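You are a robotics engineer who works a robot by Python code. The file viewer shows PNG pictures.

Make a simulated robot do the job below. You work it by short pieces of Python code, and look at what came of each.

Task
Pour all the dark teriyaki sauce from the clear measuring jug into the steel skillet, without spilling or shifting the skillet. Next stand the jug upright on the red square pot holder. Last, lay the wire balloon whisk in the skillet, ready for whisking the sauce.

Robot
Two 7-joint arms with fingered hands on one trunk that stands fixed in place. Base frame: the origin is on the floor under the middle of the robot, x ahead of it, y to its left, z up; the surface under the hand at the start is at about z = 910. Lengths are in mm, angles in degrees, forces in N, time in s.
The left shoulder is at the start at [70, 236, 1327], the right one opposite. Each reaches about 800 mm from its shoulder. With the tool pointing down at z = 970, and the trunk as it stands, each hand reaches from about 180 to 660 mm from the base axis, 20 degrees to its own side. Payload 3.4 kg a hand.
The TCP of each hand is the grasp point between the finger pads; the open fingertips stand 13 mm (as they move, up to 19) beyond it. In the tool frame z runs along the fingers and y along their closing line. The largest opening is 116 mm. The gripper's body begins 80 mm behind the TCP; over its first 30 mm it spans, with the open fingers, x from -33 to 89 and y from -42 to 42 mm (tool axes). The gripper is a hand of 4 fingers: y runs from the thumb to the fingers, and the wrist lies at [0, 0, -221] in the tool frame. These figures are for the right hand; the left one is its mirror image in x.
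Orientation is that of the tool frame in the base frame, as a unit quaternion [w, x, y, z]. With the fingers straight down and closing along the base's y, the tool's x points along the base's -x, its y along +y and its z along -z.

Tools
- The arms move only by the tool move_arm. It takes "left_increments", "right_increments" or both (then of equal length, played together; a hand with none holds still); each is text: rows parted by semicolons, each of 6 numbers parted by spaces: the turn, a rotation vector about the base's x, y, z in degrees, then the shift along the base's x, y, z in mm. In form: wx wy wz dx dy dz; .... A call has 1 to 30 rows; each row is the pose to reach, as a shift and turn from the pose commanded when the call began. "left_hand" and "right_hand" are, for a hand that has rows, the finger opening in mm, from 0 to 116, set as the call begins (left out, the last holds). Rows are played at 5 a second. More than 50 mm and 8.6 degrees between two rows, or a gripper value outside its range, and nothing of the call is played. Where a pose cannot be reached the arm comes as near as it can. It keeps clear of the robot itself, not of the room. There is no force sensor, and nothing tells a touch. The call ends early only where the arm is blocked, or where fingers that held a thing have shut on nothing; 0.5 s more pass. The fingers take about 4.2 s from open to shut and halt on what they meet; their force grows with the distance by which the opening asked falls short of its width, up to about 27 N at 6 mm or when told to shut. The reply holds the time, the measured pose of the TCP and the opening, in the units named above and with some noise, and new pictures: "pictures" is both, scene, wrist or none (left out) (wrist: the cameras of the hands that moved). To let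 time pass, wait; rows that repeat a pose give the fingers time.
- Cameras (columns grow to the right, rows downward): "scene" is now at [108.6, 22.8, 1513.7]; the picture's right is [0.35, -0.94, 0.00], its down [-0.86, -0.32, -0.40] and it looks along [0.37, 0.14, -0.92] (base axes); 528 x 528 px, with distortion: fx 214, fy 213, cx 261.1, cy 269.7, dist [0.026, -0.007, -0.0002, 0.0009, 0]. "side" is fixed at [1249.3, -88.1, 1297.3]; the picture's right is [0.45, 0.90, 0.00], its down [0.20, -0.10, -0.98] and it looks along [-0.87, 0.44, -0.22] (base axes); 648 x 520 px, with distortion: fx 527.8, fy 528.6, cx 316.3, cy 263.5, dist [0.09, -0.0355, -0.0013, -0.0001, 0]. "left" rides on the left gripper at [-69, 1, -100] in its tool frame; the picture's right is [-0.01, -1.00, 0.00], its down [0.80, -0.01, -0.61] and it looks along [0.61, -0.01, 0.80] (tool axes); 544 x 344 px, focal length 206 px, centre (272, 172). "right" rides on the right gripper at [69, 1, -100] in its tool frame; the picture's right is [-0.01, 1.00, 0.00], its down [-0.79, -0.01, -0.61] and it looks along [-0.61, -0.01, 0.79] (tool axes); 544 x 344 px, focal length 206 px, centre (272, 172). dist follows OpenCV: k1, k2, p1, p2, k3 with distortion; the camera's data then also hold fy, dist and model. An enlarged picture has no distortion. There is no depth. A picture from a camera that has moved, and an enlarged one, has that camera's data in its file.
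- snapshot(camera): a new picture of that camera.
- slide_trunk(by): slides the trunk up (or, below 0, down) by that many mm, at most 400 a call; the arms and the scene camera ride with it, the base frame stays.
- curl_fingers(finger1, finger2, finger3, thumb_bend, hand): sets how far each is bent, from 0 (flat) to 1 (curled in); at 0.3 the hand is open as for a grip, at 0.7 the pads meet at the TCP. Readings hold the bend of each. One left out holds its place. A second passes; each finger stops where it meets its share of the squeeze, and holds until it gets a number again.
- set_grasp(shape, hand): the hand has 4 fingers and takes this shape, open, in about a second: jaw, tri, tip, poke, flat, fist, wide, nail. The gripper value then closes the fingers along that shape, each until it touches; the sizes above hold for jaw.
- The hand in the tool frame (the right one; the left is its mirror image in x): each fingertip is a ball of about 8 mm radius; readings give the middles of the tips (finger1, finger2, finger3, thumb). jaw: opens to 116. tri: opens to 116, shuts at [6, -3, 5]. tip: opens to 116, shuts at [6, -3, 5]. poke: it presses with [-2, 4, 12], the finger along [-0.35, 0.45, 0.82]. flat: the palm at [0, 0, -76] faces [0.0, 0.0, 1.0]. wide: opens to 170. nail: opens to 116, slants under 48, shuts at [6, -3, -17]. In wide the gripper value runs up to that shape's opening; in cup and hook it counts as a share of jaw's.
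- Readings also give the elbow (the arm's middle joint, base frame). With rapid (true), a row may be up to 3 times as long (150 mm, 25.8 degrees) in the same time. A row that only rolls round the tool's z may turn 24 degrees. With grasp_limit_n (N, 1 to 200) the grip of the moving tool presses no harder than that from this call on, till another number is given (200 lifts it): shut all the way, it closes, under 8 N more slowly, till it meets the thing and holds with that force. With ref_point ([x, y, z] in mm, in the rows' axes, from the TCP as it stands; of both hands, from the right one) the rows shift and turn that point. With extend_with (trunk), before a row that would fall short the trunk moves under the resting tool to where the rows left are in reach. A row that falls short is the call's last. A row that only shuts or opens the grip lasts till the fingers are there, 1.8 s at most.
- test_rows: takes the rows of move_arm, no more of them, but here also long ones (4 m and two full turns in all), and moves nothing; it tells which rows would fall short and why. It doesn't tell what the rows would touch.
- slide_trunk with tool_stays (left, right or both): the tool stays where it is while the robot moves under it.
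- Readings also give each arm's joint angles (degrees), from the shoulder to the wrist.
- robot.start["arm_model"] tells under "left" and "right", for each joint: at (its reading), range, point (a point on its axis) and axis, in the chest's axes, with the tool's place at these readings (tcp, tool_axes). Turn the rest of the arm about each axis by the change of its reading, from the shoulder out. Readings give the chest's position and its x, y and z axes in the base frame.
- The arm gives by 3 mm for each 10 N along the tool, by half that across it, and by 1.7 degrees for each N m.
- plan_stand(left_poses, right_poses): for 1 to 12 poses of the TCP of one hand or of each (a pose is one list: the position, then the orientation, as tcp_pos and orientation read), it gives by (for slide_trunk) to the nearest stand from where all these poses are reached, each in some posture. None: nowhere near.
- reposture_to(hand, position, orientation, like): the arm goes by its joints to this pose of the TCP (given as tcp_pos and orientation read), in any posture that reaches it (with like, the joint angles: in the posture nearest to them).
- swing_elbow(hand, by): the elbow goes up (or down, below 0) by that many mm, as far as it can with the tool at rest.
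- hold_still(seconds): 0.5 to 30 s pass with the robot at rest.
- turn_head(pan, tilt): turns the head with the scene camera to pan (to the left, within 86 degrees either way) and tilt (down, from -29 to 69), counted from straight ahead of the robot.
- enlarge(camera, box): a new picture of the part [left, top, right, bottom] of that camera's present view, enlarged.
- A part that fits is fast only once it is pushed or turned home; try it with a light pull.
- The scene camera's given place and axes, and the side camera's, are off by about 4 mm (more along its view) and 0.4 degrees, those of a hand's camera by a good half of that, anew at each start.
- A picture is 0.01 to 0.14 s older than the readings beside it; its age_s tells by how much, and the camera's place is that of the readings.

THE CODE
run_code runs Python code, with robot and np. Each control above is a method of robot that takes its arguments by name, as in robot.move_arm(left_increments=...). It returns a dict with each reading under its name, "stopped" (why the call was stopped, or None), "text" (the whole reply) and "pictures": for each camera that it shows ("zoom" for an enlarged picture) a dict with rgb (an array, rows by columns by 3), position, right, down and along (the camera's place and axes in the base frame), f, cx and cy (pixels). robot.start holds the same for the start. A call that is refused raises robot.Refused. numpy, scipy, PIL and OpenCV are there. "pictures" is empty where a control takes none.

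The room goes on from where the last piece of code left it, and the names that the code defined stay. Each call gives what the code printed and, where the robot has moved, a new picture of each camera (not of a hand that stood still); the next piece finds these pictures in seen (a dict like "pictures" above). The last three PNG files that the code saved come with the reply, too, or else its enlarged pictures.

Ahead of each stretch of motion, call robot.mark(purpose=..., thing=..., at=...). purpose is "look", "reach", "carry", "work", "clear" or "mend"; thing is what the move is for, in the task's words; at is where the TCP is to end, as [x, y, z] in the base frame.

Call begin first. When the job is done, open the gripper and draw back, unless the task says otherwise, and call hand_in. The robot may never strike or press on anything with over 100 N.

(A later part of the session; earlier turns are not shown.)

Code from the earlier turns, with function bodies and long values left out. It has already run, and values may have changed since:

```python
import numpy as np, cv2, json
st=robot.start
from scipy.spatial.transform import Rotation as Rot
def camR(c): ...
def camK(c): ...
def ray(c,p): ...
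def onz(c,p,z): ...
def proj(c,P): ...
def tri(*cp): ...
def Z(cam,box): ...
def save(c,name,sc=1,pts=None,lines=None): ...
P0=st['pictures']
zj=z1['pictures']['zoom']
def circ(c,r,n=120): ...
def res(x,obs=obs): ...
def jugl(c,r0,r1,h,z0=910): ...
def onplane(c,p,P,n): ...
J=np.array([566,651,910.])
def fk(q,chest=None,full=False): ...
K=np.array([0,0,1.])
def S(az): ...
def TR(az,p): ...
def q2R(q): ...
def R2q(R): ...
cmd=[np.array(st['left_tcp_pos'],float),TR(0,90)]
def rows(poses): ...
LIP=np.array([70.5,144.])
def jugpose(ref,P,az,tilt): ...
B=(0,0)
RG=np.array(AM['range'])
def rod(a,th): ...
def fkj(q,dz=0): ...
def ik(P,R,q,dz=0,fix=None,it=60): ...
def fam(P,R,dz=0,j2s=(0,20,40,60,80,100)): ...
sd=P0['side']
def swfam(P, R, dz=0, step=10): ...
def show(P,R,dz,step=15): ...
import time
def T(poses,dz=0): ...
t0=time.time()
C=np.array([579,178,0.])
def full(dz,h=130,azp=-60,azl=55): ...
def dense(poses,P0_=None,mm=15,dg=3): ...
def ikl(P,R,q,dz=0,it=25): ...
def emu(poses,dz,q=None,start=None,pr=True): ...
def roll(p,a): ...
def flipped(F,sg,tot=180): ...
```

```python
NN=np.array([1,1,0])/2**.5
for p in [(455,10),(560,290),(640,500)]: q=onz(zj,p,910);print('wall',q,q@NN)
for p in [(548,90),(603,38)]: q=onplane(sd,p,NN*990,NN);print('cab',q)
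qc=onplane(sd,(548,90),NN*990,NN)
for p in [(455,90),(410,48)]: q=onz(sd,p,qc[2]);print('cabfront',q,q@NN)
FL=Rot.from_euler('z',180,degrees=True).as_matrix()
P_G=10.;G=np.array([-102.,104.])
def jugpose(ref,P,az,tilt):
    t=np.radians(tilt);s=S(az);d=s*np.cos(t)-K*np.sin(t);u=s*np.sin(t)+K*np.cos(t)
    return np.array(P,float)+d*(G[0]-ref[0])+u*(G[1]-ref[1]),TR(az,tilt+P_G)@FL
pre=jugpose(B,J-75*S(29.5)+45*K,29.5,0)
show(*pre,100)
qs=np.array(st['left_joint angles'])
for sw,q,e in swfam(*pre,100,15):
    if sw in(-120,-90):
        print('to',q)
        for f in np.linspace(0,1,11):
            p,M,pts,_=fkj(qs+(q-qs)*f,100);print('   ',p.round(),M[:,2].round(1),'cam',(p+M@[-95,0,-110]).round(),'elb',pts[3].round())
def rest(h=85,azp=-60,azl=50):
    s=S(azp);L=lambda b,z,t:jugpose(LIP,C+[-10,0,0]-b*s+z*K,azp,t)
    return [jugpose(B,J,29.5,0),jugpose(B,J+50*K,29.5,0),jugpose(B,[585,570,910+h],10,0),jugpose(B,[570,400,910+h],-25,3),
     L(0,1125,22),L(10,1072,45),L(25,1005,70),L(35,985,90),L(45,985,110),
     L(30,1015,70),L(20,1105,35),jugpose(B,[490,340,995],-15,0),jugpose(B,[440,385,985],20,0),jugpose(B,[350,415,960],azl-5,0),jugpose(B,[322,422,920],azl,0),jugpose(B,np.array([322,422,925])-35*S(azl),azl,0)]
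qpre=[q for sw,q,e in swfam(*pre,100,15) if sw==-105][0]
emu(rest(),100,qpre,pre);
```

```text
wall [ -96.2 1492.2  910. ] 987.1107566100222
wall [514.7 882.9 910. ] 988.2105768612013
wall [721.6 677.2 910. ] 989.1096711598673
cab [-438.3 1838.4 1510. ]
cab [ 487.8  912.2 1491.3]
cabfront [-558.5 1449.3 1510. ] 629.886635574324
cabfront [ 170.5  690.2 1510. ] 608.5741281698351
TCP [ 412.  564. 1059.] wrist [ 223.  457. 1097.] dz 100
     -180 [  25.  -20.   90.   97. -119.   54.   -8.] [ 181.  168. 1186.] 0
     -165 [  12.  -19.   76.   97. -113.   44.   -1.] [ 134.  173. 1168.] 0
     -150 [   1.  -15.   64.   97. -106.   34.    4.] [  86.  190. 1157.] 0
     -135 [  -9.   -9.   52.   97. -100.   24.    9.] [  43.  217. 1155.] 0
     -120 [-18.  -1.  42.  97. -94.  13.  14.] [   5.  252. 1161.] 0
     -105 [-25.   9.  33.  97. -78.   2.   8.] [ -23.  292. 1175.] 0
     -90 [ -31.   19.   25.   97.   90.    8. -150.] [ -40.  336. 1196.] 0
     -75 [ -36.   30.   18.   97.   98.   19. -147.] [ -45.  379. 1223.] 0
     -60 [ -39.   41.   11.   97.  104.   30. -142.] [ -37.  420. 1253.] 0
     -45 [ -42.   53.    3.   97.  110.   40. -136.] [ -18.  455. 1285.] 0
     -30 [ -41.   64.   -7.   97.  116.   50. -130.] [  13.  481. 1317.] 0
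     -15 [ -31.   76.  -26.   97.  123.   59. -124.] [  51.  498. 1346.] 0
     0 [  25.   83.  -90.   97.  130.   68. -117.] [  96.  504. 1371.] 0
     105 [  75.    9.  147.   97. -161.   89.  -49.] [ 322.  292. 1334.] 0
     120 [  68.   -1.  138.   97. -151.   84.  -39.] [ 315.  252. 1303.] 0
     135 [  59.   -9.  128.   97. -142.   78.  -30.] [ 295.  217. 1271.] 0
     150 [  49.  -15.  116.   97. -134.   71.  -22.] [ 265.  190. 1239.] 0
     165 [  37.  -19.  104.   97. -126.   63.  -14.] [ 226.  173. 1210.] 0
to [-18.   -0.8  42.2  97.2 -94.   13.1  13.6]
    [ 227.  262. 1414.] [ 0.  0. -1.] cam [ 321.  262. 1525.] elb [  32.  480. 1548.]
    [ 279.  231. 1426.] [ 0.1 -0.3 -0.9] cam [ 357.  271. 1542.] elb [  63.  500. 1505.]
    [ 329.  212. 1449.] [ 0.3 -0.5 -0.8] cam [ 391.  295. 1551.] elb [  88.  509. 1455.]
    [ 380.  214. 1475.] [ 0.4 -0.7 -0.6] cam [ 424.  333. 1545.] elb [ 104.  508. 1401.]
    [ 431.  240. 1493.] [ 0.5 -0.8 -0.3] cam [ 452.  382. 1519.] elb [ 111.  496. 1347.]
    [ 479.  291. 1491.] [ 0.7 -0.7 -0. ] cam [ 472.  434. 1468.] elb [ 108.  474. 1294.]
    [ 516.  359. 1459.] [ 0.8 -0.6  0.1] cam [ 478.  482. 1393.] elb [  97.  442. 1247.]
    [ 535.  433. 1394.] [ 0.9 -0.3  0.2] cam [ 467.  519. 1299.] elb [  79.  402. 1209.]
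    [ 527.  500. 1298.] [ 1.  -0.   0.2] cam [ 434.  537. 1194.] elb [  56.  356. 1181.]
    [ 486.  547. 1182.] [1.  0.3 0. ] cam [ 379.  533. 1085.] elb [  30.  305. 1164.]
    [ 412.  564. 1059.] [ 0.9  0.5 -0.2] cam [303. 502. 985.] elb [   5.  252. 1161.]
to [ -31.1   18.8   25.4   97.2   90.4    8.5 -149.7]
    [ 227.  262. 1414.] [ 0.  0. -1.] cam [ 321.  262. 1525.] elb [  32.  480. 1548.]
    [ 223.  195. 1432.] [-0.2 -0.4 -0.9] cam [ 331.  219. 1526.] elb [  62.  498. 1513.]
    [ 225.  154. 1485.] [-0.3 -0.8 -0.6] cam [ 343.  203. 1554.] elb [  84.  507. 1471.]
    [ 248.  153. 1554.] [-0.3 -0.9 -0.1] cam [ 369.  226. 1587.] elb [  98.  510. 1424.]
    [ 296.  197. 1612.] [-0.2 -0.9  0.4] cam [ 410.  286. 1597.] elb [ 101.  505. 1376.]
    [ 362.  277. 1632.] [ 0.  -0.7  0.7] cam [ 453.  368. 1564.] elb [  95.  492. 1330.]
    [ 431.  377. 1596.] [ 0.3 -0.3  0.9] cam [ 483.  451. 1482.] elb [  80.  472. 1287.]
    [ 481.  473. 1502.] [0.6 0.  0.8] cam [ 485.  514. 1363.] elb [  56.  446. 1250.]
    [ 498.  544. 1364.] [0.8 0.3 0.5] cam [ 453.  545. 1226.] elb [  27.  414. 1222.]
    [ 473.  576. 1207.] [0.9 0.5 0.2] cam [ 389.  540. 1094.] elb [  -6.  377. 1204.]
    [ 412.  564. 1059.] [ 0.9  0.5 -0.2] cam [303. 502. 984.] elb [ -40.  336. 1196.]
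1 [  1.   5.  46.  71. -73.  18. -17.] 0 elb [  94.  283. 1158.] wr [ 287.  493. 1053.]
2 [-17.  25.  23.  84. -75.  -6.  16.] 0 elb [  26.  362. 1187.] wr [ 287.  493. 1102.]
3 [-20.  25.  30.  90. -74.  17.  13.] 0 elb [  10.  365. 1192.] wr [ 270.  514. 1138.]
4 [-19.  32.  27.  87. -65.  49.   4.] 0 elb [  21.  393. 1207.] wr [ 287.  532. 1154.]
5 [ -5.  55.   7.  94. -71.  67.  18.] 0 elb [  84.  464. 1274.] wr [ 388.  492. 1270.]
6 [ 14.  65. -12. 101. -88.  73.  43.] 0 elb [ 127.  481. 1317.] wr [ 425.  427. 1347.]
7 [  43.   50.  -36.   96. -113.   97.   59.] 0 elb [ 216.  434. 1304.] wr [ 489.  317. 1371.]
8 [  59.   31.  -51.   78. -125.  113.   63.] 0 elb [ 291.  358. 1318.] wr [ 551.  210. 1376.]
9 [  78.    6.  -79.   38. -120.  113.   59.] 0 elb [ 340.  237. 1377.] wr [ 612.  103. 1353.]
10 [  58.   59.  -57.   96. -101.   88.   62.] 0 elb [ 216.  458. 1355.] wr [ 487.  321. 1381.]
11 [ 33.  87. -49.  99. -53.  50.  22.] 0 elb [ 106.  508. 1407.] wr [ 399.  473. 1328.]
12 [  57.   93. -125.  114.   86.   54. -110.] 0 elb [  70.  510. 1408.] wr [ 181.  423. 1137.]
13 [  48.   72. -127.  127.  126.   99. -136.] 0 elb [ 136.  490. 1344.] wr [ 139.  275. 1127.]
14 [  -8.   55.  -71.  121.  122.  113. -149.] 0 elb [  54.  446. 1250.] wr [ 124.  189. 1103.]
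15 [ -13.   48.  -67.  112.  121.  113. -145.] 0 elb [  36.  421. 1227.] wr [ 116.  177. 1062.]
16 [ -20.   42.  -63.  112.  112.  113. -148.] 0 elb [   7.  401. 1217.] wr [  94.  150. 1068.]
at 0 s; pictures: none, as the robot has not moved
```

```python
def wayin(dz,bulge,rp,n=5):
    W0=np.array([229,264,1533.+dz]);W1=pre[0]-221*pre[1][:,2];out=[]
    for k in range(1,n+1):
        f=k/n;W=W0+(W1-W0)*f+np.array(bulge)*np.sin(np.pi*f)
        R=TR(29.5*f,90-80*f)@Rot.from_euler('z',-180*f**rp,degrees=True).as_matrix()
        out.append((W+221*R[:,2],R))
    return out
for dz in (0,100):
  for bulge in ([60,0,0],[110,0,0],[60,50,0],[100,-60,0]):
    for rp in (.7,1,1.6):
        print(dz,bulge,rp,T(wayin(dz,bulge,rp)+rest(),dz)[27:170])
```

```text
0 [60, 0, 0] 0.7  row 2, 5, 6, 7, 8, 9, 18, 19, 20, 21 (row 2: joint 4 at its end (1 is at the shoulder); short by 73.0 mm and 30.0 degrees; another posture of 
0 [60, 0, 0] 1  row 5, 6, 7, 8, 9, 14, 15, 18, 19, 20, 21 (row 5: joint 2, 5 at its end (1 is at the shoulder); short by 11.0 mm and 40.0 degrees; another pos
0 [60, 0, 0] 1.6  row 2, 5, 6, 7, 8, 9, 14, 15, 18, 19, 20, 21 (row 2: joint 4 at its end (1 is at the shoulder); short by 77.0 mm and 26.0 degrees; another pos
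0 [110, 0, 0] 0.7  row 5, 6, 7, 8, 9, 14, 15, 18, 19, 20, 21 (row 5: joint 2, 5 at its end (1 is at the shoulder); short by 12.0 mm and 37.0 degrees; another pos
0 [110, 0, 0] 1  row 5, 6, 7, 8, 9, 14, 15, 18, 19, 20, 21 (row 5: joint 2, 5 at its end (1 is at the shoulder); short by 12.0 mm and 40.0 degrees; another pos
0 [110, 0, 0] 1.6  row 5, 6, 7, 8, 9, 14, 15, 18, 19, 20, 21 (row 5: joint 2, 5 at its end (1 is at the shoulder); short by 14.0 mm and 40.0 degrees; another pos
0 [60, 50, 0] 0.7  row 5, 6, 7, 8, 9, 14, 15, 18, 19, 20, 21 (row 5: joint 2, 5 at its end (1 is at the shoulder); short by 7.0 mm and 40.0 degrees; another post
0 [60, 50, 0] 1  row 5, 6, 7, 8, 9, 14, 15, 18, 19, 20, 21 (row 5: joint 2, 5 at its end (1 is at the shoulder); short by 8.0 mm and 40.0 degrees; another post
0 [60, 50, 0] 1.6  row 5, 6, 7, 8, 9, 14, 15, 18, 19, 20, 21 (row 5: joint 5 at its end (1 is at the shoulder); short by 13.0 mm and 72.0 degrees; another postur
0 [100, -60, 0] 0.7  row 4, 5, 6, 7, 8, 9, 14, 15, 18, 19, 20, 21 (row 4: joint 5 at its end (1 is at the shoulder); short by 38.0 mm and 15.0 degrees; another pos
0 [100, -60, 0] 1  row 4, 5, 6, 7, 8, 9, 18, 19, 20, 21 (row 4: joint 5 at its end (1 is at the shoulder); short by 56.0 mm and 26.0 degrees; another posture of 
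0 [100, -60, 0] 1.6  row 4, 5, 6, 7, 8, 9, 14, 15, 18, 19, 20, 21 (row 4: joint 5 at its end (1 is at the shoulder); short by 39.0 mm and 22.0 degrees; another pos
100 [60, 0, 0] 0.7  row 1, 2, 3, 4, 5, 9, 10, 11, 12, 13, 14, 15, 16, 17, 18, 19, 20, 21 (row 1: joint 4 at its end (1 is at the shoulder); short by 48.0 mm and 2
100 [60, 0, 0] 1  row 1, 2, 3, 4, 5, 6, 7, 9, 12, 13, 14, 15, 17, 18, 19, 20, 21 (row 1: joint 4 at its end (1 is at the shoulder); short by 48.0 mm and 15.0 de
100 [60, 0, 0] 1.6  row 1, 2, 3, 4, 5, 6, 7, 8, 9, 18, 19, 20, 21 (row 1: joint 4 at its end (1 is at the shoulder); short by 48.0 mm and 9.0 degrees; another pos
100 [110, 0, 0] 0.7  row 5, 6, 7, 8, 9, 10, 11, 13, 14, 15, 18, 19, 20, 21 (row 5: joint 1, 2 at its end (1 is at the shoulder); short by 23.0 mm and 75.0 degrees;
100 [110, 0, 0] 1  row 5, 6, 7, 8, 9, 10, 11, 13, 14, 15, 18, 19, 20, 21 (row 5: joint 1 at its end (1 is at the shoulder); short by 23.0 mm and 74.0 degrees; an
100 [110, 0, 0] 1.6  row 5, 6, 7, 8, 9, 10, 11, 13, 14, 15, 18, 19, 20, 21 (row 5: joint 1 at its end (1 is at the shoulder); short by 24.0 mm and 72.0 degrees; an
100 [60, 50, 0] 0.7  row 5, 6, 7, 8, 9, 10, 11, 13, 14, 15, 18, 19, 20, 21 (row 5: joint 1 at its end (1 is at the shoulder); short by 15.0 mm and 72.0 degrees; an
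100 [60, 50, 0] 1  row 5, 6, 7, 8, 9, 18, 19, 20, 21 (row 5: joint 3, 5 at its end (1 is at the shoulder); short by 15.0 mm and 69.0 degrees; another posture of 
100 [60, 50, 0] 1.6  row 5, 6, 7, 8, 9, 10, 11, 13, 14, 15, 18, 19, 20, 21 (row 5: joint 1 at its end (1 is at the shoulder); short by 16.0 mm and 69.0 degrees; an
100 [100, -60, 0] 0.7  row 4, 5, 6, 7, 8, 9, 10, 11, 13, 14, 15, 18, 19, 20, 21 (row 4: joint 5 at its end (1 is at the shoulder); short by 94.0 mm and 35.0 degrees;
100 [100, -60, 0] 1  row 4, 5, 6, 7, 8, 9, 10, 11, 13, 14, 15, 18, 19, 20, 21 (row 4: joint 5 at its end (1 is at the shoulder); short by 92.0 mm and 39.0 degrees;
100 [100, -60, 0] 1.6  row 4, 5, 6, 7, 8, 9, 18, 19, 20, 21 (row 4: joint 5 at its end (1 is at the shoulder); short by 93.0 mm and 47.0 degrees; another posture of
at 0 s; pictures: scene, side
```

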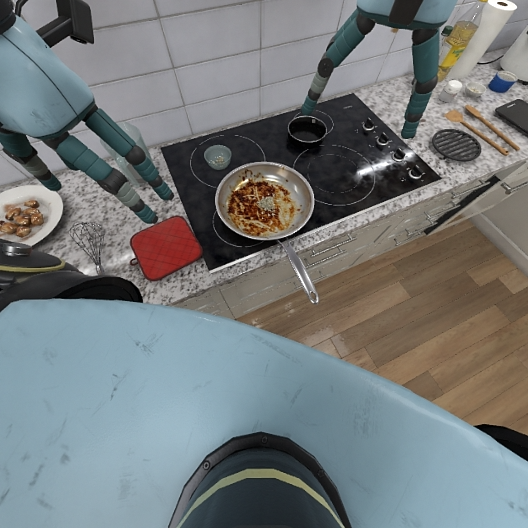

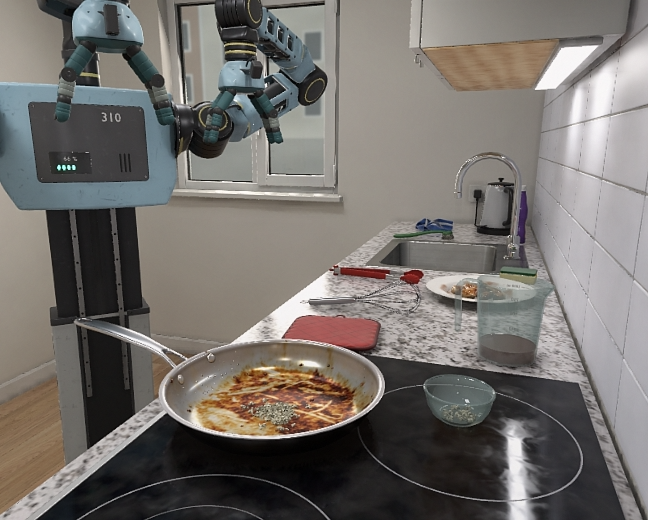

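```python
def rest(h=85,azp=-60,azl=50):
    s=S(azp);L=lambda b,z,t:jugpose(LIP,C+[-10,0,0]-b*s+z*K,azp,t)
    return [jugpose(B,J,29.5,0),jugpose(B,J+50*K,29.5,0),jugpose(B,[585,570,910+h],10,0),jugpose(B,[570,400,910+h],-25,3),
     L(0,1125,22),L(10,1072,45),L(25,1005,70),L(35,985,90),L(45,985,110),
     L(30,1015,70),L(20,1105,35),jugpose(B,[560,360,990],-25,0),jugpose(B,[470,410,960],15,0),jugpose(B,[350,420,950],azl-5,0),jugpose(B,[322,422,920],azl,0),jugpose(B,np.array([322,422,925])-35*S(azl),azl,0)]
pre=jugpose(B,J-70*S(29.5)+35*K,29.5,0)
for dz in (0,100):
  for sw0 in (-135,-105):
    qpre=[q for sw,q,e in swfam(*pre,dz,15) if sw==sw0][0]
    if qpre[4]>0: qpre[4:]=qpre[4]-180,-qpre[5],qpre[6]+180
    print('dz',dz,qpre)
    emu(rest(azl=40),dz,qpre,pre)
for sw0 in (-150,-135,-120,-105):
    q=[q for sw,q,e in swfam(*pre,0,15) if sw==sw0][0]
    if q[4]>0: q[4:]=q[4]-180,-q[5],q[6]+180
    PP=np.array([fkj(qs+(q-qs)*f,0)[0] for f in np.linspace(0,1,11)]);d=PP[-1]-PP[0];d/=np.linalg.norm(d)
    print(q,np.linalg.norm(np.cross(PP-PP[0],d),axis=1).max(),PP[2:9:2].round().tolist())
```

```text
dz 0 [  -5.9  -11.    55.3  114.  -129.3   34.3   38.4]
1 [   2.   -1.   52.   94. -126.   27.   33.] 0 elb [  99.  254. 1055.] wr [ 287.  493. 1053.]
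2 [   6.   -3.   55.  103. -138.   36.   42.] 0 elb [ 116.  245. 1057.] wr [ 287.  493. 1103.]
3 [  -0.    5.   52.  106. -119.   51.   37.] 0 elb [  86.  285. 1058.] wr [ 270.  514. 1138.]
4 [ -3.  15.  47. 103. -97.  75.  27.] 0 elb [  76.  329. 1069.] wr [ 287.  532. 1154.]
5 [ 11.  35.  25. 101. -92.  97.  36.] 0 elb [ 137.  405. 1121.] wr [ 388.  492. 1270.]
6 [  26.   46.    6.  103. -102.  105.   50.] 0 elb [ 178.  434. 1170.] wr [ 425.  427. 1347.]
7 [  52.   45.  -29.   96. -111.  113.   61.] 0 elb [ 244.  421. 1223.] wr [ 489.  317. 1371.]
8 [  83.   36.  -71.   78. -103.  113.   69.] 0 elb [ 305.  377. 1308.] wr [ 551.  210. 1376.]
9 [  99.    7. -107.   42.  -87.  113.   60.] 0 elb [ 342.  244. 1362.] wr [ 612.  103. 1353.]
10 [101.  62. -95.  96. -80.  86.  64.] 0 elb [ 220.  465. 1354.] wr [ 487.  321. 1381.]
11 [ 93.  91. -93. 103. -54.  62.  33.] 0 elb [  96.  510. 1328.] wr [ 399.  473. 1328.]
12 [ 118.  115. -145.  109.    9.   23.  -36.] 0 elb [  -7.  492. 1261.] wr [ 270.  495. 1133.]
13 [  80.  101. -145.  139.  120.   71. -142.] 0 elb [  31.  508. 1311.] wr [ 161.  327. 1103.]
14 [  -6.   77.  -80.  142.  117.  113. -148.] 5 elb [  66.  497. 1240.] wr [  88.  236. 1085.]
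15 [ -23.   68.  -64.  137.  114.  113. -150.] 0 elb [  32.  481. 1207.] wr [  77.  216. 1063.]
16 [ -33.   62.  -60.  137.  104.  113. -154.] 0 elb [  -1.  466. 1194.] wr [  50.  194. 1068.]
dz 0 [ -25.2    6.8   39.8  114.  -149.4   17.7   80.3]
1 [ -13.   15.   35.   94. -149.   12.   79.] 0 elb [  34.  325. 1070.] wr [ 287.  493. 1053.]
2 [ -12.   14.   39.  103. -152.   22.   80.] 0 elb [  39.  320. 1068.] wr [ 287.  493. 1103.]
3 [ -35.   41.   34.  107. -117.   11.   77.] 0 elb [ -22.  427. 1152.] wr [ 270.  514. 1138.]
4 [ -64.   73.   36.  101. -162.  -28.  140.] 14 elb [  21.  502. 1278.] wr [ 289.  529. 1136.]
5 [ -22.  126.  -17.  101. -154.  -49.  150.] 0 elb [ 152.  462. 1461.] wr [ 388.  492. 1270.]
6 [ -22.  145.  -14.  103. -162.  -44.  170.] 11 elb [ 179.  399. 1521.] wr [ 422.  433. 1340.]
7 [ -27.  145.   -9.  107. -162.  -33.  170.] 95 elb [ 196.  397. 1512.] wr [ 425.  399. 1311.]
8 [ -29.  145.   -4.  111. -162.  -21.  170.] 169 elb [ 203.  395. 1509.] wr [ 420.  362. 1298.]
9 [ -32.  145.    2.  116. -162.   -9.  170.] 245 elb [ 213.  392. 1503.] wr [ 413.  323. 1284.]
10 [ -25.  145.  -10.  106. -162.  -34.  170.] 96 elb [ 190.  397. 1515.] wr [ 423.  406. 1319.]
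11 [ -17.  137.  -19.  103. -162.  -48.  162.] 0 elb [ 154.  429. 1504.] wr [ 399.  473. 1328.]
12 [  24.  102.  -71.  109. -116.  -39.  104.] 0 elb [  66.  509. 1359.] wr [ 270.  495. 1133.]
13 [ 23.  96. -91. 139. -57. -78.  42.] 0 elb [  69.  511. 1328.] wr [ 161.  327. 1103.]
14 [  -6.   77.  -80.  142.  -63. -113.   33.] 5 elb [  66.  497. 1240.] wr [  88.  236. 1085.]
15 [ -23.   68.  -64.  137.  -66. -113.   30.] 0 elb [  32.  481. 1208.] wr [  77.  216. 1063.]
16 [ -33.   62.  -60.  137.  -76. -113.   26.] 0 elb [  -1.  466. 1195.] wr [  50.  194. 1068.]
dz 100 [ -8.4  -7.8  52.2  94.1 -96.7  23.2   5. ]
1 [  6.   1.  55.  71. -86.  24. -14.] 0 elb [ 116.  265. 1158.] wr [ 287.  493. 1053.]
2 [   0.    2.   48.   84. -106.   20.   15.] 0 elb [  89.  268. 1155.] wr [ 287.  493. 1102.]
3 [ -6.   8.  46.  90. -99.  37.  16.] 0 elb [  61.  294. 1159.] wr [ 270.  514. 1138.]
4 [ -8.  17.  40.  87. -86.  65.   8.] 0 elb [  54.  336. 1172.] wr [ 287.  532. 1154.]
5 [  1.  36.  19.  94. -91.  85.  22.] 0 elb [ 102.  404. 1212.] wr [ 388.  492. 1270.]
6 [  12.   45.    4.  101. -105.   91.   41.] 0 elb [ 137.  432. 1247.] wr [ 425.  427. 1347.]
7 [  36.   41.  -23.   96. -123.  105.   55.] 0 elb [ 216.  406. 1269.] wr [ 489.  317. 1371.]
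8 [  59.   31.  -51.   78. -126.  113.   63.] 0 elb [ 290.  357. 1316.] wr [ 551.  210. 1376.]
9 [  78.    6.  -80.   38. -119.  113.   59.] 0 elb [ 340.  237. 1378.] wr [ 612.  103. 1353.]
10 [  58.   59.  -58.   96. -100.   87.   62.] 0 elb [ 216.  458. 1356.] wr [ 487.  321. 1381.]
11 [ 35.  87. -50.  99. -53.  50.  22.] 0 elb [ 106.  508. 1407.] wr [ 399.  473. 1328.]
12 [ 22.  85. -77.  93.  61.  45. -80.] 0 elb [  95.  506. 1382.] wr [ 270.  495. 1132.]
13 [   9.   78.  -83.  117.  117.   79. -133.] 0 elb [  87.  498. 1344.] wr [ 161.  327. 1102.]
14 [  -1.   65.  -86.  121.  121.  109. -139.] 0 elb [  70.  472. 1286.] wr [  88.  236. 1092.]
15 [  -3.   57.  -85.  113.  122.  113. -136.] 0 elb [  63.  451. 1256.] wr [  77.  216. 1062.]
16 [ -15.   53.  -77.  114.  113.  113. -140.] 0 elb [  29.  439. 1247.] wr [  50.  194. 1067.]
dz 100 [-23.7   9.1  32.8  94.1 -44.    2.9 -26.2]
1 [ -5.  12.  36.  71. -47.  11. -33.] 0 elb [  72.  308. 1162.] wr [ 287.  493. 1052.]
2 [-14.  20.  27.  84. -43.  -2. -22.] 0 elb [  32.  344. 1178.] wr [ 287.  493. 1102.]
3 [-26.  35.  22.  90. -35.   9. -15.] 0 elb [  -1.  404. 1222.] wr [ 270.  514. 1137.]
4 [-28.  49.  15.  87. -35.  36. -12.] 0 elb [  14.  448. 1261.] wr [ 287.  532. 1154.]
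5 [ -3.  75. -12.  94. -47.  52.   8.] 0 elb [  94.  499. 1350.] wr [ 388.  492. 1270.]
6 [ 23.  74. -27. 101. -80.  65.  42.] 0 elb [ 128.  495. 1355.] wr [ 425.  427. 1347.]
7 [  48.   53.  -44.   96. -108.   93.   61.] 0 elb [ 216.  443. 1322.] wr [ 489.  317. 1371.]
8 [  63.   33.  -57.   78. -120.  110.   65.] 0 elb [ 292.  365. 1331.] wr [ 551.  210. 1376.]
9 [  78.    6.  -80.   38. -119.  113.   59.] 0 elb [ 340.  237. 1378.] wr [ 612.  103. 1353.]
10 [  58.   59.  -58.   96. -100.   87.   62.] 0 elb [ 216.  458. 1356.] wr [ 487.  321. 1381.]
11 [ 35.  87. -50.  99. -53.  50.  22.] 0 elb [ 106.  508. 1407.] wr [ 399.  473. 1328.]
12 [ 22.  85. -77.  93.  61.  45. -80.] 0 elb [  95.  506. 1382.] wr [ 270.  495. 1132.]
13 [   9.   78.  -83.  117.  117.   79. -133.] 0 elb [  87.  498. 1344.] wr [ 161.  327. 1102.]
14 [  -1.   65.  -86.  121.  121.  109. -139.] 0 elb [  70.  472. 1286.] wr [  88.  236. 1092.]
15 [  -3.   57.  -85.  113.  122.  113. -136.] 0 elb [  63.  451. 1256.] wr [  77.  216. 1062.]
16 [ -15.   53.  -77.  114.  113.  113. -140.] 0 elb [  29.  439. 1247.] wr [  50.  194. 1067.]
[   5.8  -17.5   65.5  114.  -129.    43.6   26.3] 271.97658481685284 [[324.0, 230.0, 1365.0], [400.0, 268.0, 1439.0], [457.0, 396.0, 1440.0], [473.0, 535.0, 1299.0]]
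[  -5.9  -11.    55.3  114.  -129.3   34.3   38.4] 259.89345069501707 [[329.0, 227.0, 1349.0], [419.0, 255.0, 1404.0], [486.0, 369.0, 1397.0], [497.0, 506.0, 1269.0]]
[ -16.2   -2.7   46.8  114.  -134.3   25.3   54.4] 253.13205660221215 [[337.0, 227.0, 1336.0], [436.0, 250.0, 1372.0], [508.0, 353.0, 1354.0], [512.0, 487.0, 1235.0]]
[ -25.2    6.8   39.8  114.  -149.4   17.7   80.3] 248.40800734971094 [[349.0, 233.0, 1324.0], [458.0, 259.0, 1342.0], [529.0, 359.0, 1310.0], [520.0, 485.0, 1199.0]]
at 0 s; pictures: none, as the robot has not moved
```

```python
def rep(r):
    print('stopped',r['stopped'],'t',r.get('t'),'tcp',r['left_tcp_pos'],'w',r['left_width'],'q',r['left_joint angles'],'chest',r.get('chest position'))
    print('  err',np.array(r['left_tcp_pos'])-cmd[0],Rot.from_matrix(q2R(r['left_orientation'])@cmd[1].T).as_rotvec(degrees=True),'tips',r['left_fingertips'])
pre=jugpose(B,J-70*S(29.5)+70*K,29.5,0)
qpre=[q for sw,q,e in swfam(*pre,100,5) if sw==-130][0];print(qpre)
robot.mark(purpose='reach',thing='clear measuring jug',at=jugpose(B,J,29.5,0)[0].round().tolist())
r=robot.slide_trunk(by=100);cmd[0]=cmd[0]+100*K;rep(r)
try:
    r=robot.reposture_to(hand='left',position=pre[0].tolist(),orientation=R2q(pre[1]),like=qpre.tolist());cmd[:]=[pre[0].copy(),pre[1].copy()];rep(r);print(r['text'])
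except robot.Refused as e: print('refused',e)
```

```text
[ -11.5   -6.8   49.7  101.8 -110.6   22.3   23. ]
stopped None t 1.9 tcp [229.2, 263.2, 1412.7] w 116.0 q [29.4, 114.9, 19.3, 138.0, -36.5, 102.2, -38.2] chest [2.7, 1.2, 1426.4]
  err [ 0.1 -0.7  0.7] [-0.1  0.2 -0.1] tips [[-19.2, 65.2, 4.5], [19.3, 66.2, 4.6], [18.6, -66.2, 4.8], [-19.2, -65.9, 5.7]]
stopped None t 5.4 tcp [416.9, 567.5, 1082.4] w 116.0 q [-11.9, -6.7, 49.8, 102.0, -109.9, 22.6, 22.8] chest [2.4, 1.8, 1427.0]
  err [ 0.6  1.2 -1.6] [-0.1  0.  -0.4] tips [[-19.2, 65.2, 4.5], [19.3, 66.2, 4.6], [18.6, -66.2, 4.8], [-19.2, -65.9, 5.7]]
t: 5.4
left_tcp_pos: [416.9, 567.5, 1082.4]
left_orientation: [-0.161, 0.742, 0.193, 0.622]
left_width: 116.0
left_shape: jaw
left_bend: [0.3, 0.3, 0.3, 0.3]
left_fingertips: [[-19.2, 65.2, 4.5], [19.3, 66.2, 4.6], [18.6, -66.2, 4.8], [-19.2, -65.9, 5.7]]
left_joint angles: [-11.9, -6.7, 49.8, 102.0, -109.9, 22.6, 22.8]
left_elbow: [34.6, 228.1, 1155.5]
right_tcp_pos: [447.6, 9.4, 1436.7]
right_orientation: [0.0, 0.0, 1.0, -0.002]
right_width: 115.9
right_shape: jaw
right_bend: [0.3, 0.3, 0.3, 0.3]
right_fingertips: [[18.9, 66.6, 4.7], [-19.4, 66.2, 4.8], [-18.5, -65.9, 4.5], [19.2, -66.2, 5.1]]
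right_joint angles: [119.0, 8.3, -85.9, 70.9, 115.3, -106.4, -22.7]
right_elbow: [309.5, -247.2, 1563.4]
trunk travel left (down, up): [-934.0, 6.0]
chest position: [2.4, 1.8, 1427.0]
chest axes: [[1.0, 0.0, -0.002], [0.0, 1.0, -0.0011], [0.002, 0.0011, 1.0]]
head pan, tilt: [20.6, 66.3]
at 5 s; pictures: scene, right, left, side
```

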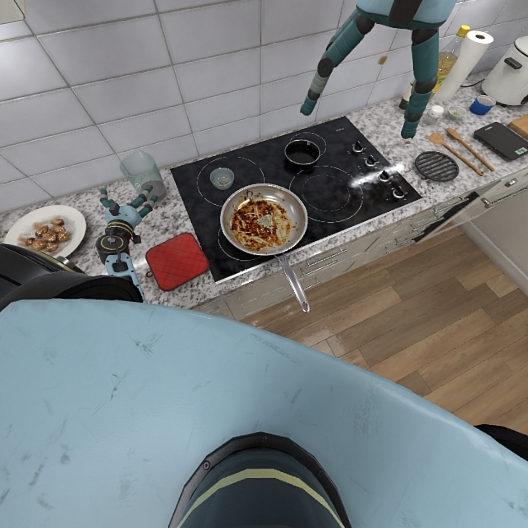

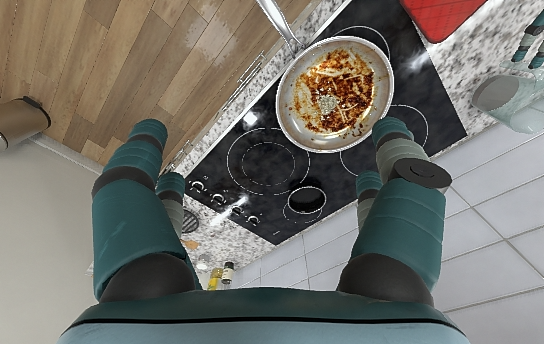

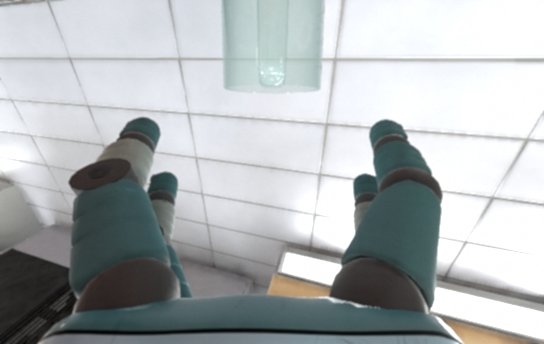

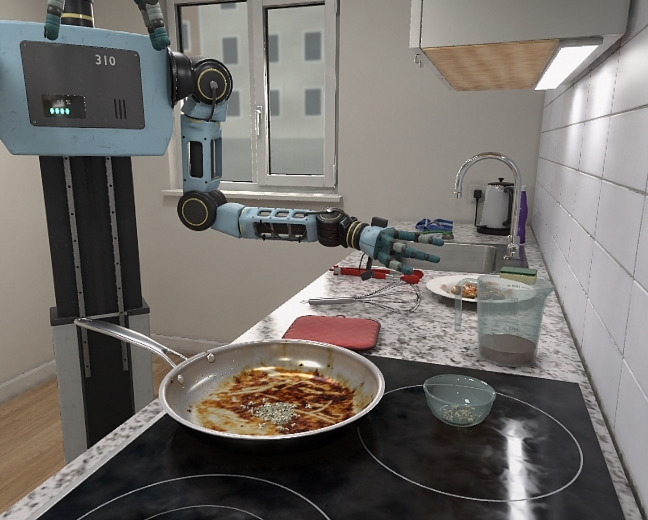

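```python
r1=r;S1=dict(seen)
for azp in (-45,-60,-70):
    for azl in (20,40,55):
        print(azp,azl,T(rest(85,azp,azl))[:200])
za=Z('side',[340,205,480,325]);zb=Z('left',[192,0,352,110]);zc=Z('scene',[95,135,185,225])
Pt=np.array(r1['left_tcp_pos']);Rt=q2R(r1['left_orientation'])
tips=np.array(r1['left_fingertips'])@Rt.T+Pt
HL=np.array([J+S(29.5)*s+K*k for s,k in [(-94.2,30),(-97.3,110),(-94,122),(-88,130),(-80,133),(-62,133)]])
L=jugl(J,51,60,143)+[HL]
save(za,'a.png',2,pts=np.r_[tips,[Pt+Rt@[-69,1,-100],Pt+Rt@[-89,1,-110]]],lines=L);save(zb,'b.png',2,lines=L);save(zc,'c.png',2,pts=tips,lines=L)
```

```text
-45 20 every row is in reach
-45 40 every row is in reach
-45 55 every row is in reach
-60 20 every row is in reach
-60 40 every row is in reach
-60 55 every row is in reach
-70 20 every row is in reach
-70 40 every row is in reach
-70 55 every row is in reach
at 5 s; pictures: scene, side, a.png, b.png, c.png
```

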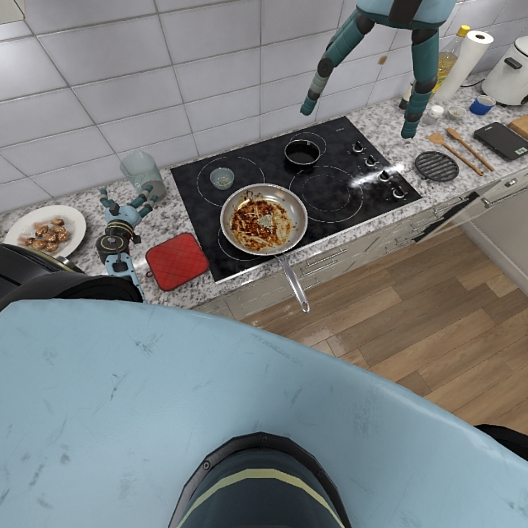

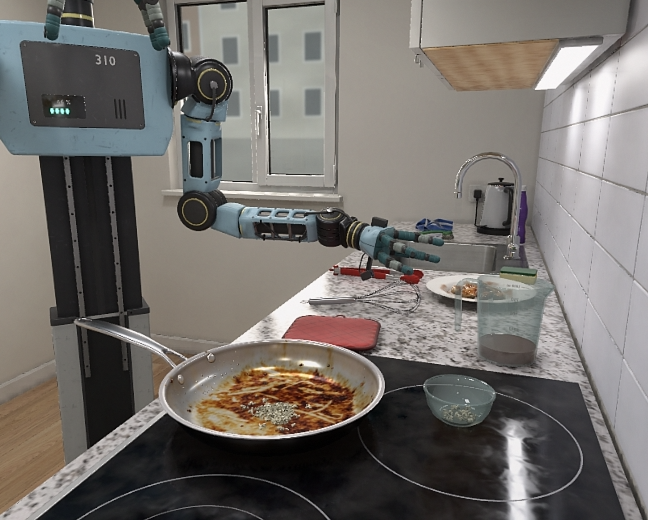

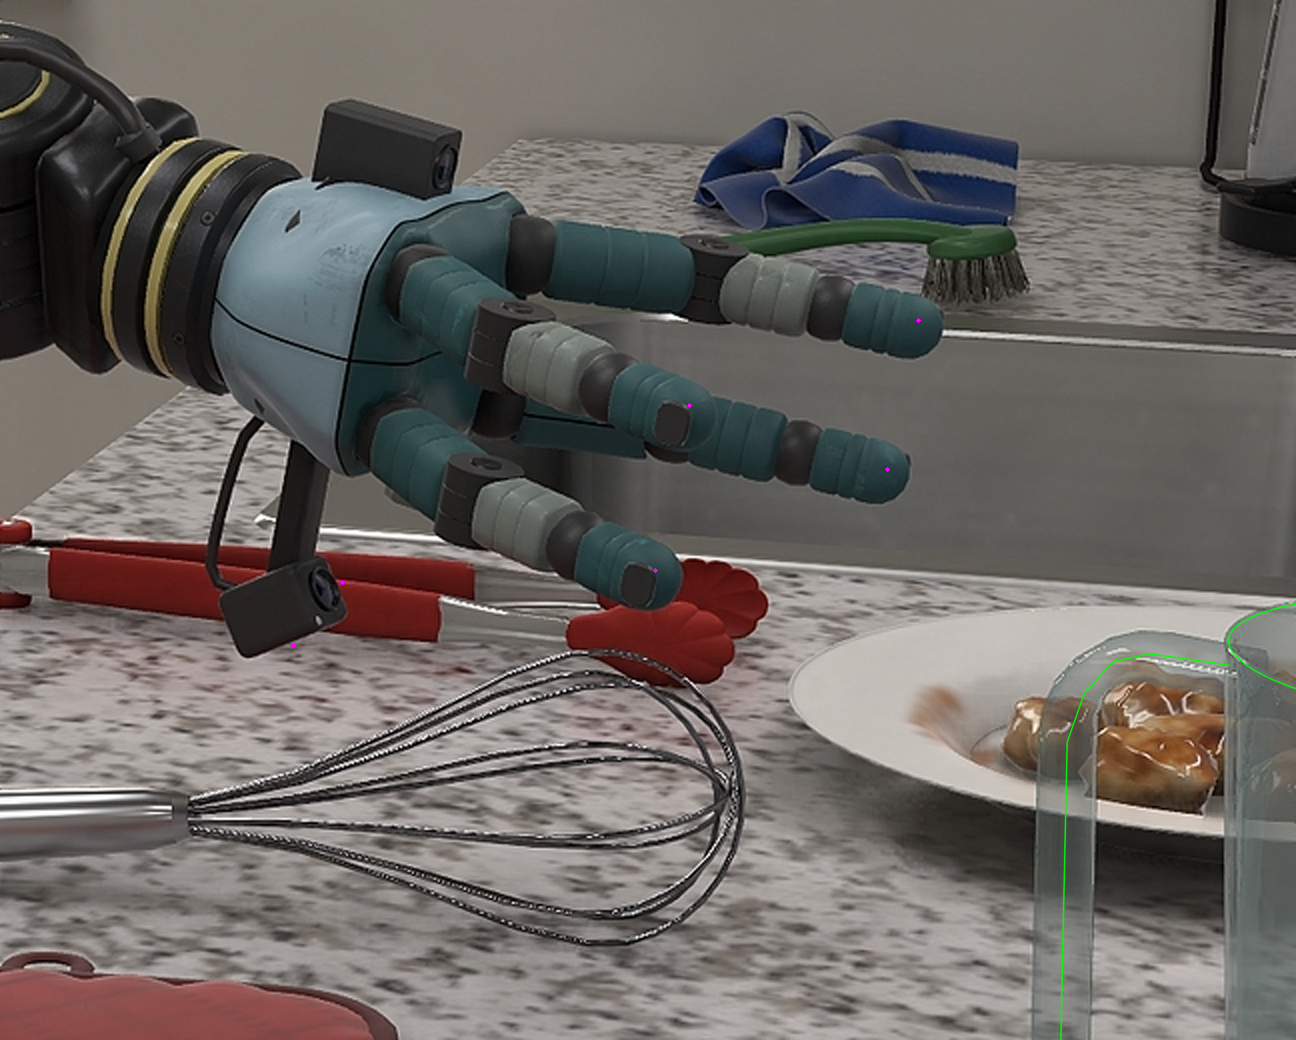

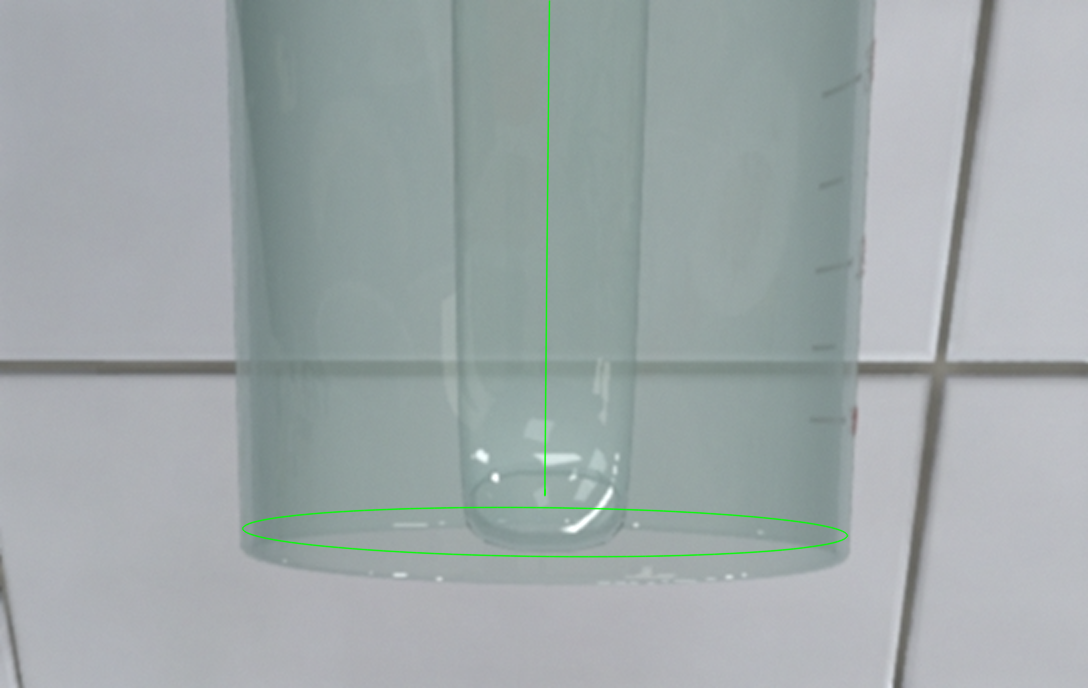

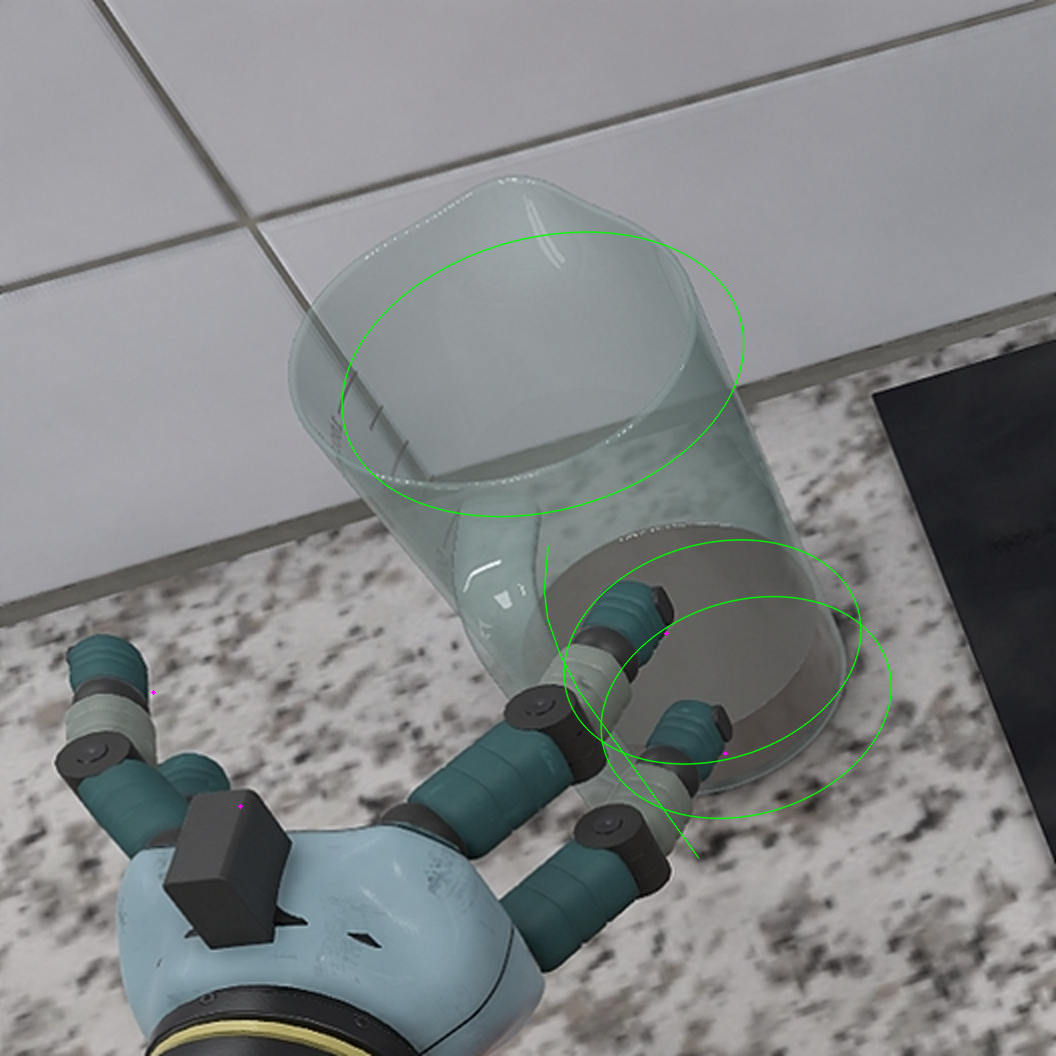

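```python
J=np.array([567.8,652.2,911.3])
def ease(n): t=np.arange(1,n+1)/n;return t*t*(3-2*t)
def steps(poses):
    a=(cmd[0],cmd[1]);m=[]
    for b in poses:
        m.append([np.linalg.norm(b[0]-a[0]),np.degrees(Rot.from_matrix(b[1]@a[1].T).magnitude())]);a=b
    return np.array(m)
def go(poses,**kw):
    r=robot.move_arm(left_increments=rows(poses),**kw)
    cmd[:]=[np.array(poses[-1][0],float),poses[-1][1].copy()];rep(r)
    extra=[l for l in r['text'].split('\n') if not l.startswith(('t:','left_','right_','trunk','chest','head'))]
    if extra: print(extra)
    return r
ps=[jugpose(B,J-72*(1-f)*S(29.5)+68.7*(1-f)**1.4*K,29.5,0) for f in ease(10)]
print(steps(ps).max(0),T(ps))
r=go(ps,left_hand=42)
def tipsw(r): return np.array(r['left_fingertips'])@q2R(r['left_orientation']).T+np.array(r['left_tcp_pos'])
za=Z('side',[410,255,520,350]);zb=Z('left',[172,40,372,220])
save(za,'a.png',2,pts=tipsw(r));save(zb,'b.png',2,pts=tipsw(r))
```

```text
[15.6  0. ] every row is in reach
stopped None t 8.5 tcp [479.0, 601.8, 1015.8] w 42.7 q [3.8, 2.4, 51.6, 71.7, -83.0, 21.7, -13.0] chest [2.8, 1.9, 1427.0]
  err [-0.  -0.2  0.5] [-0.1 -0.  -0.2] tips [[-19.6, 29.0, 4.1], [19.8, 29.1, 3.7], [18.5, -29.4, 5.3], [-18.6, -28.8, 3.9]]
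["left joints allow a turn about the tool's z of: [160.0, -290.0]"]
at 9 s; pictures: scene, left, side, a.png, b.png
```

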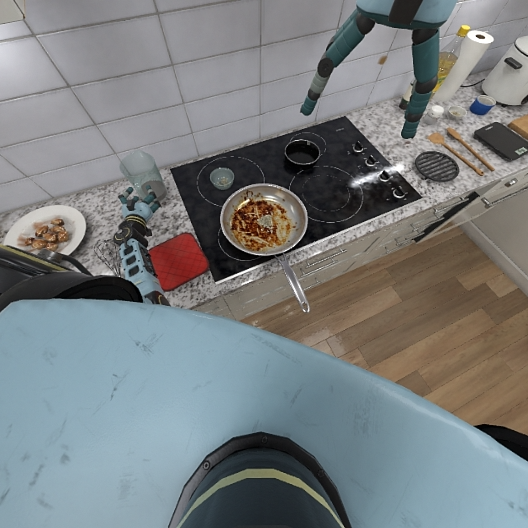

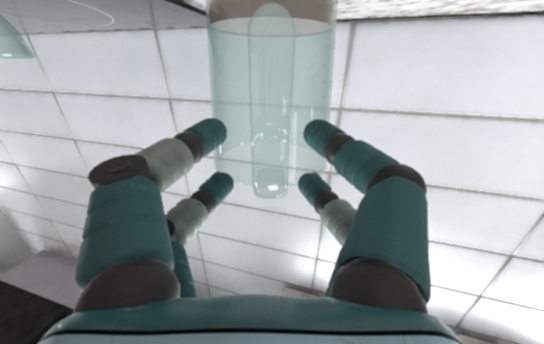

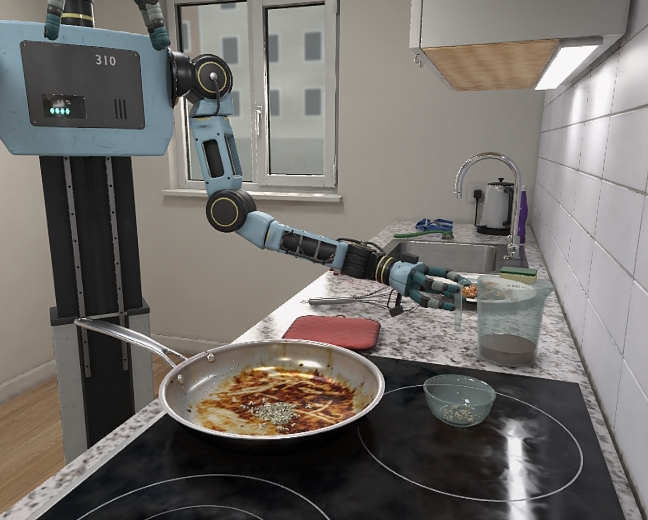

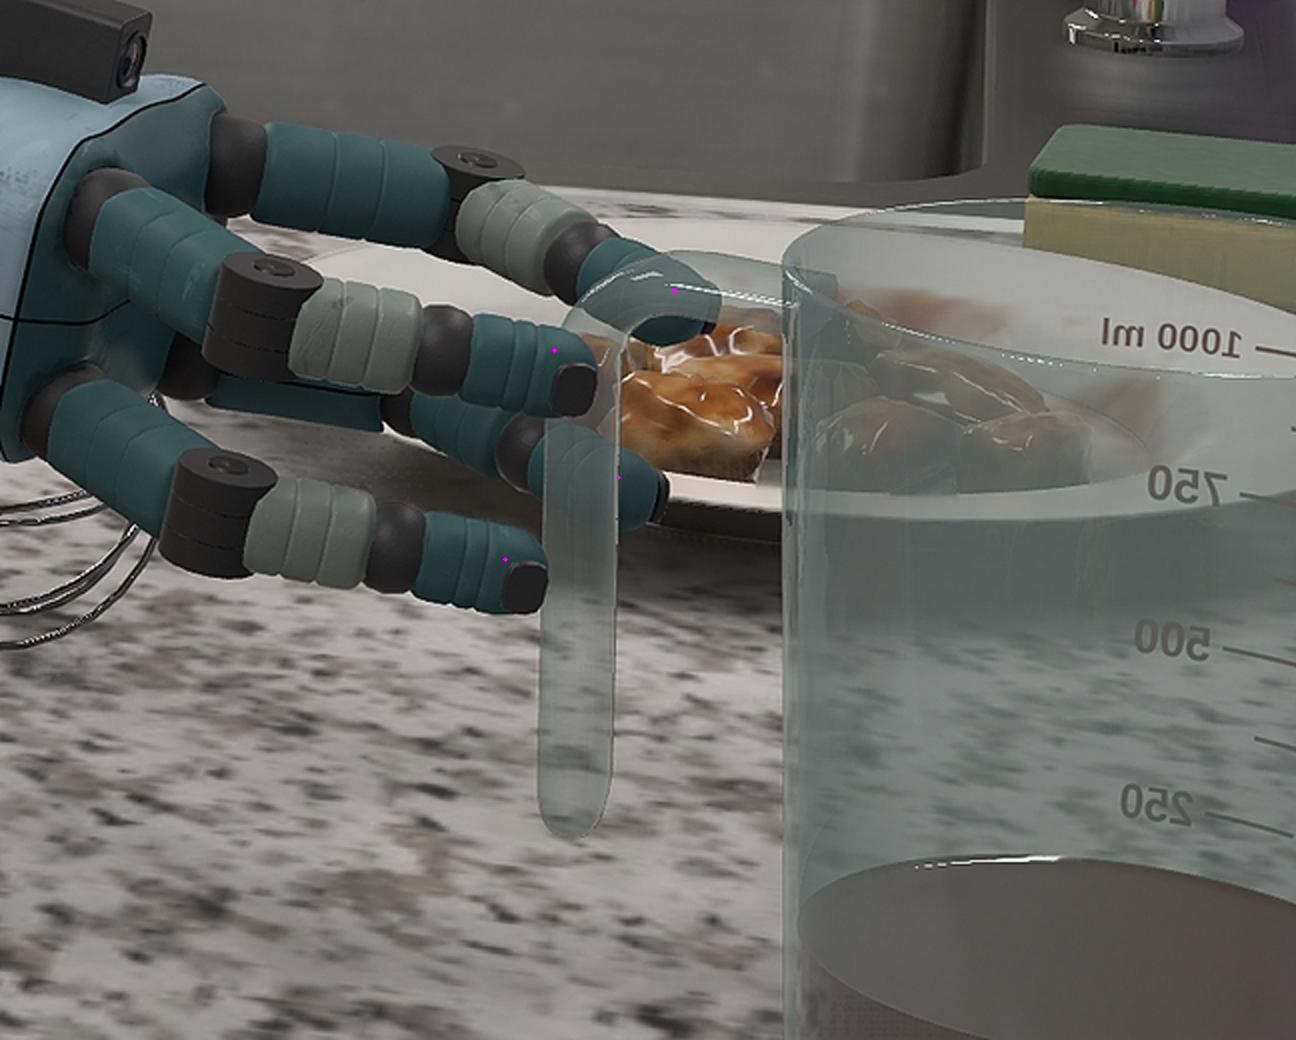

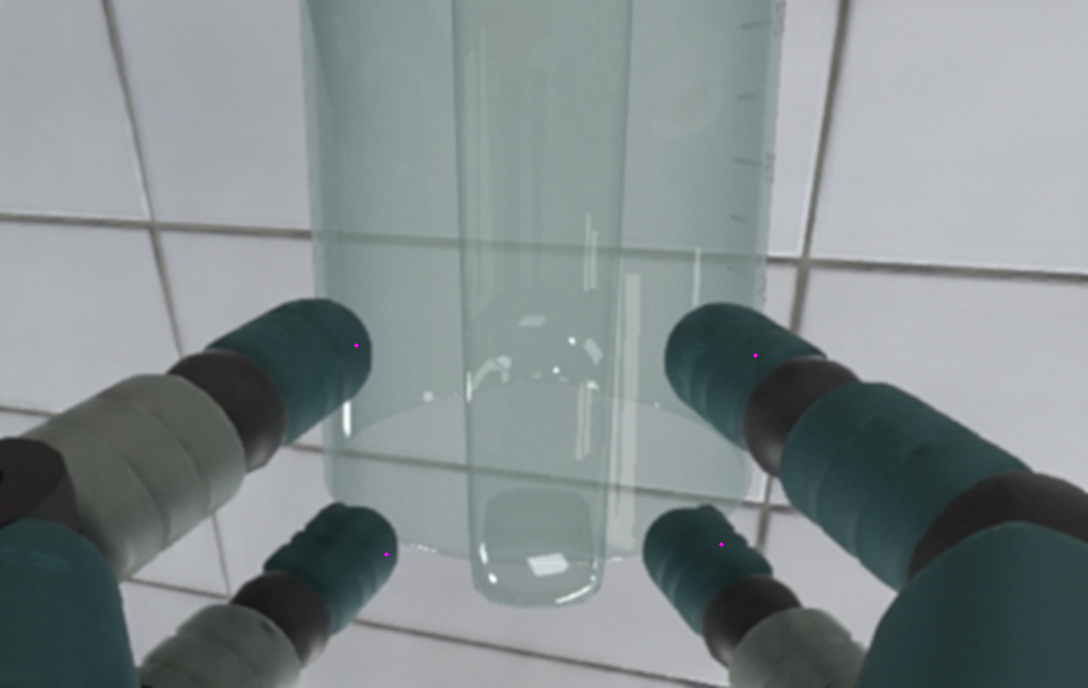

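```python
P_G=7.;G=np.array([-100.,106.])
J=J+3*S(119.5)-2*S(29.5)
g=jugpose(B,J,29.5,0);print(g[0]-cmd[0])
r=go([g]*5,left_hand=0)
za=Z('side',[410,255,560,385]);zb=Z('left',[172,0,372,220])
zg_side,zg_left=za,zb
save(za,'a.png',2,pts=tipsw(r));save(zb,'b.png',2)
```

```text
[-1.5  2.6  2. ]
stopped None t 10.1 tcp [477.8, 604.8, 1016.2] w 19.8 q [6.5, 1.3, 55.9, 69.1, -77.5, 26.1, -22.4] chest [4.8, 2.9, 1426.5]
  err [ 0.3  0.2 -1.1] [-0.1  0.3 -0.1] tips [[-20.0, 16.2, 4.4], [19.1, 15.5, 4.2], [18.7, -15.6, 4.5], [-19.6, -15.2, 3.3]]
["left joints allow a turn about the tool's z of: [150.0, -290.0]"]
at 10 s; pictures: scene, left, side, a.png, b.png
```

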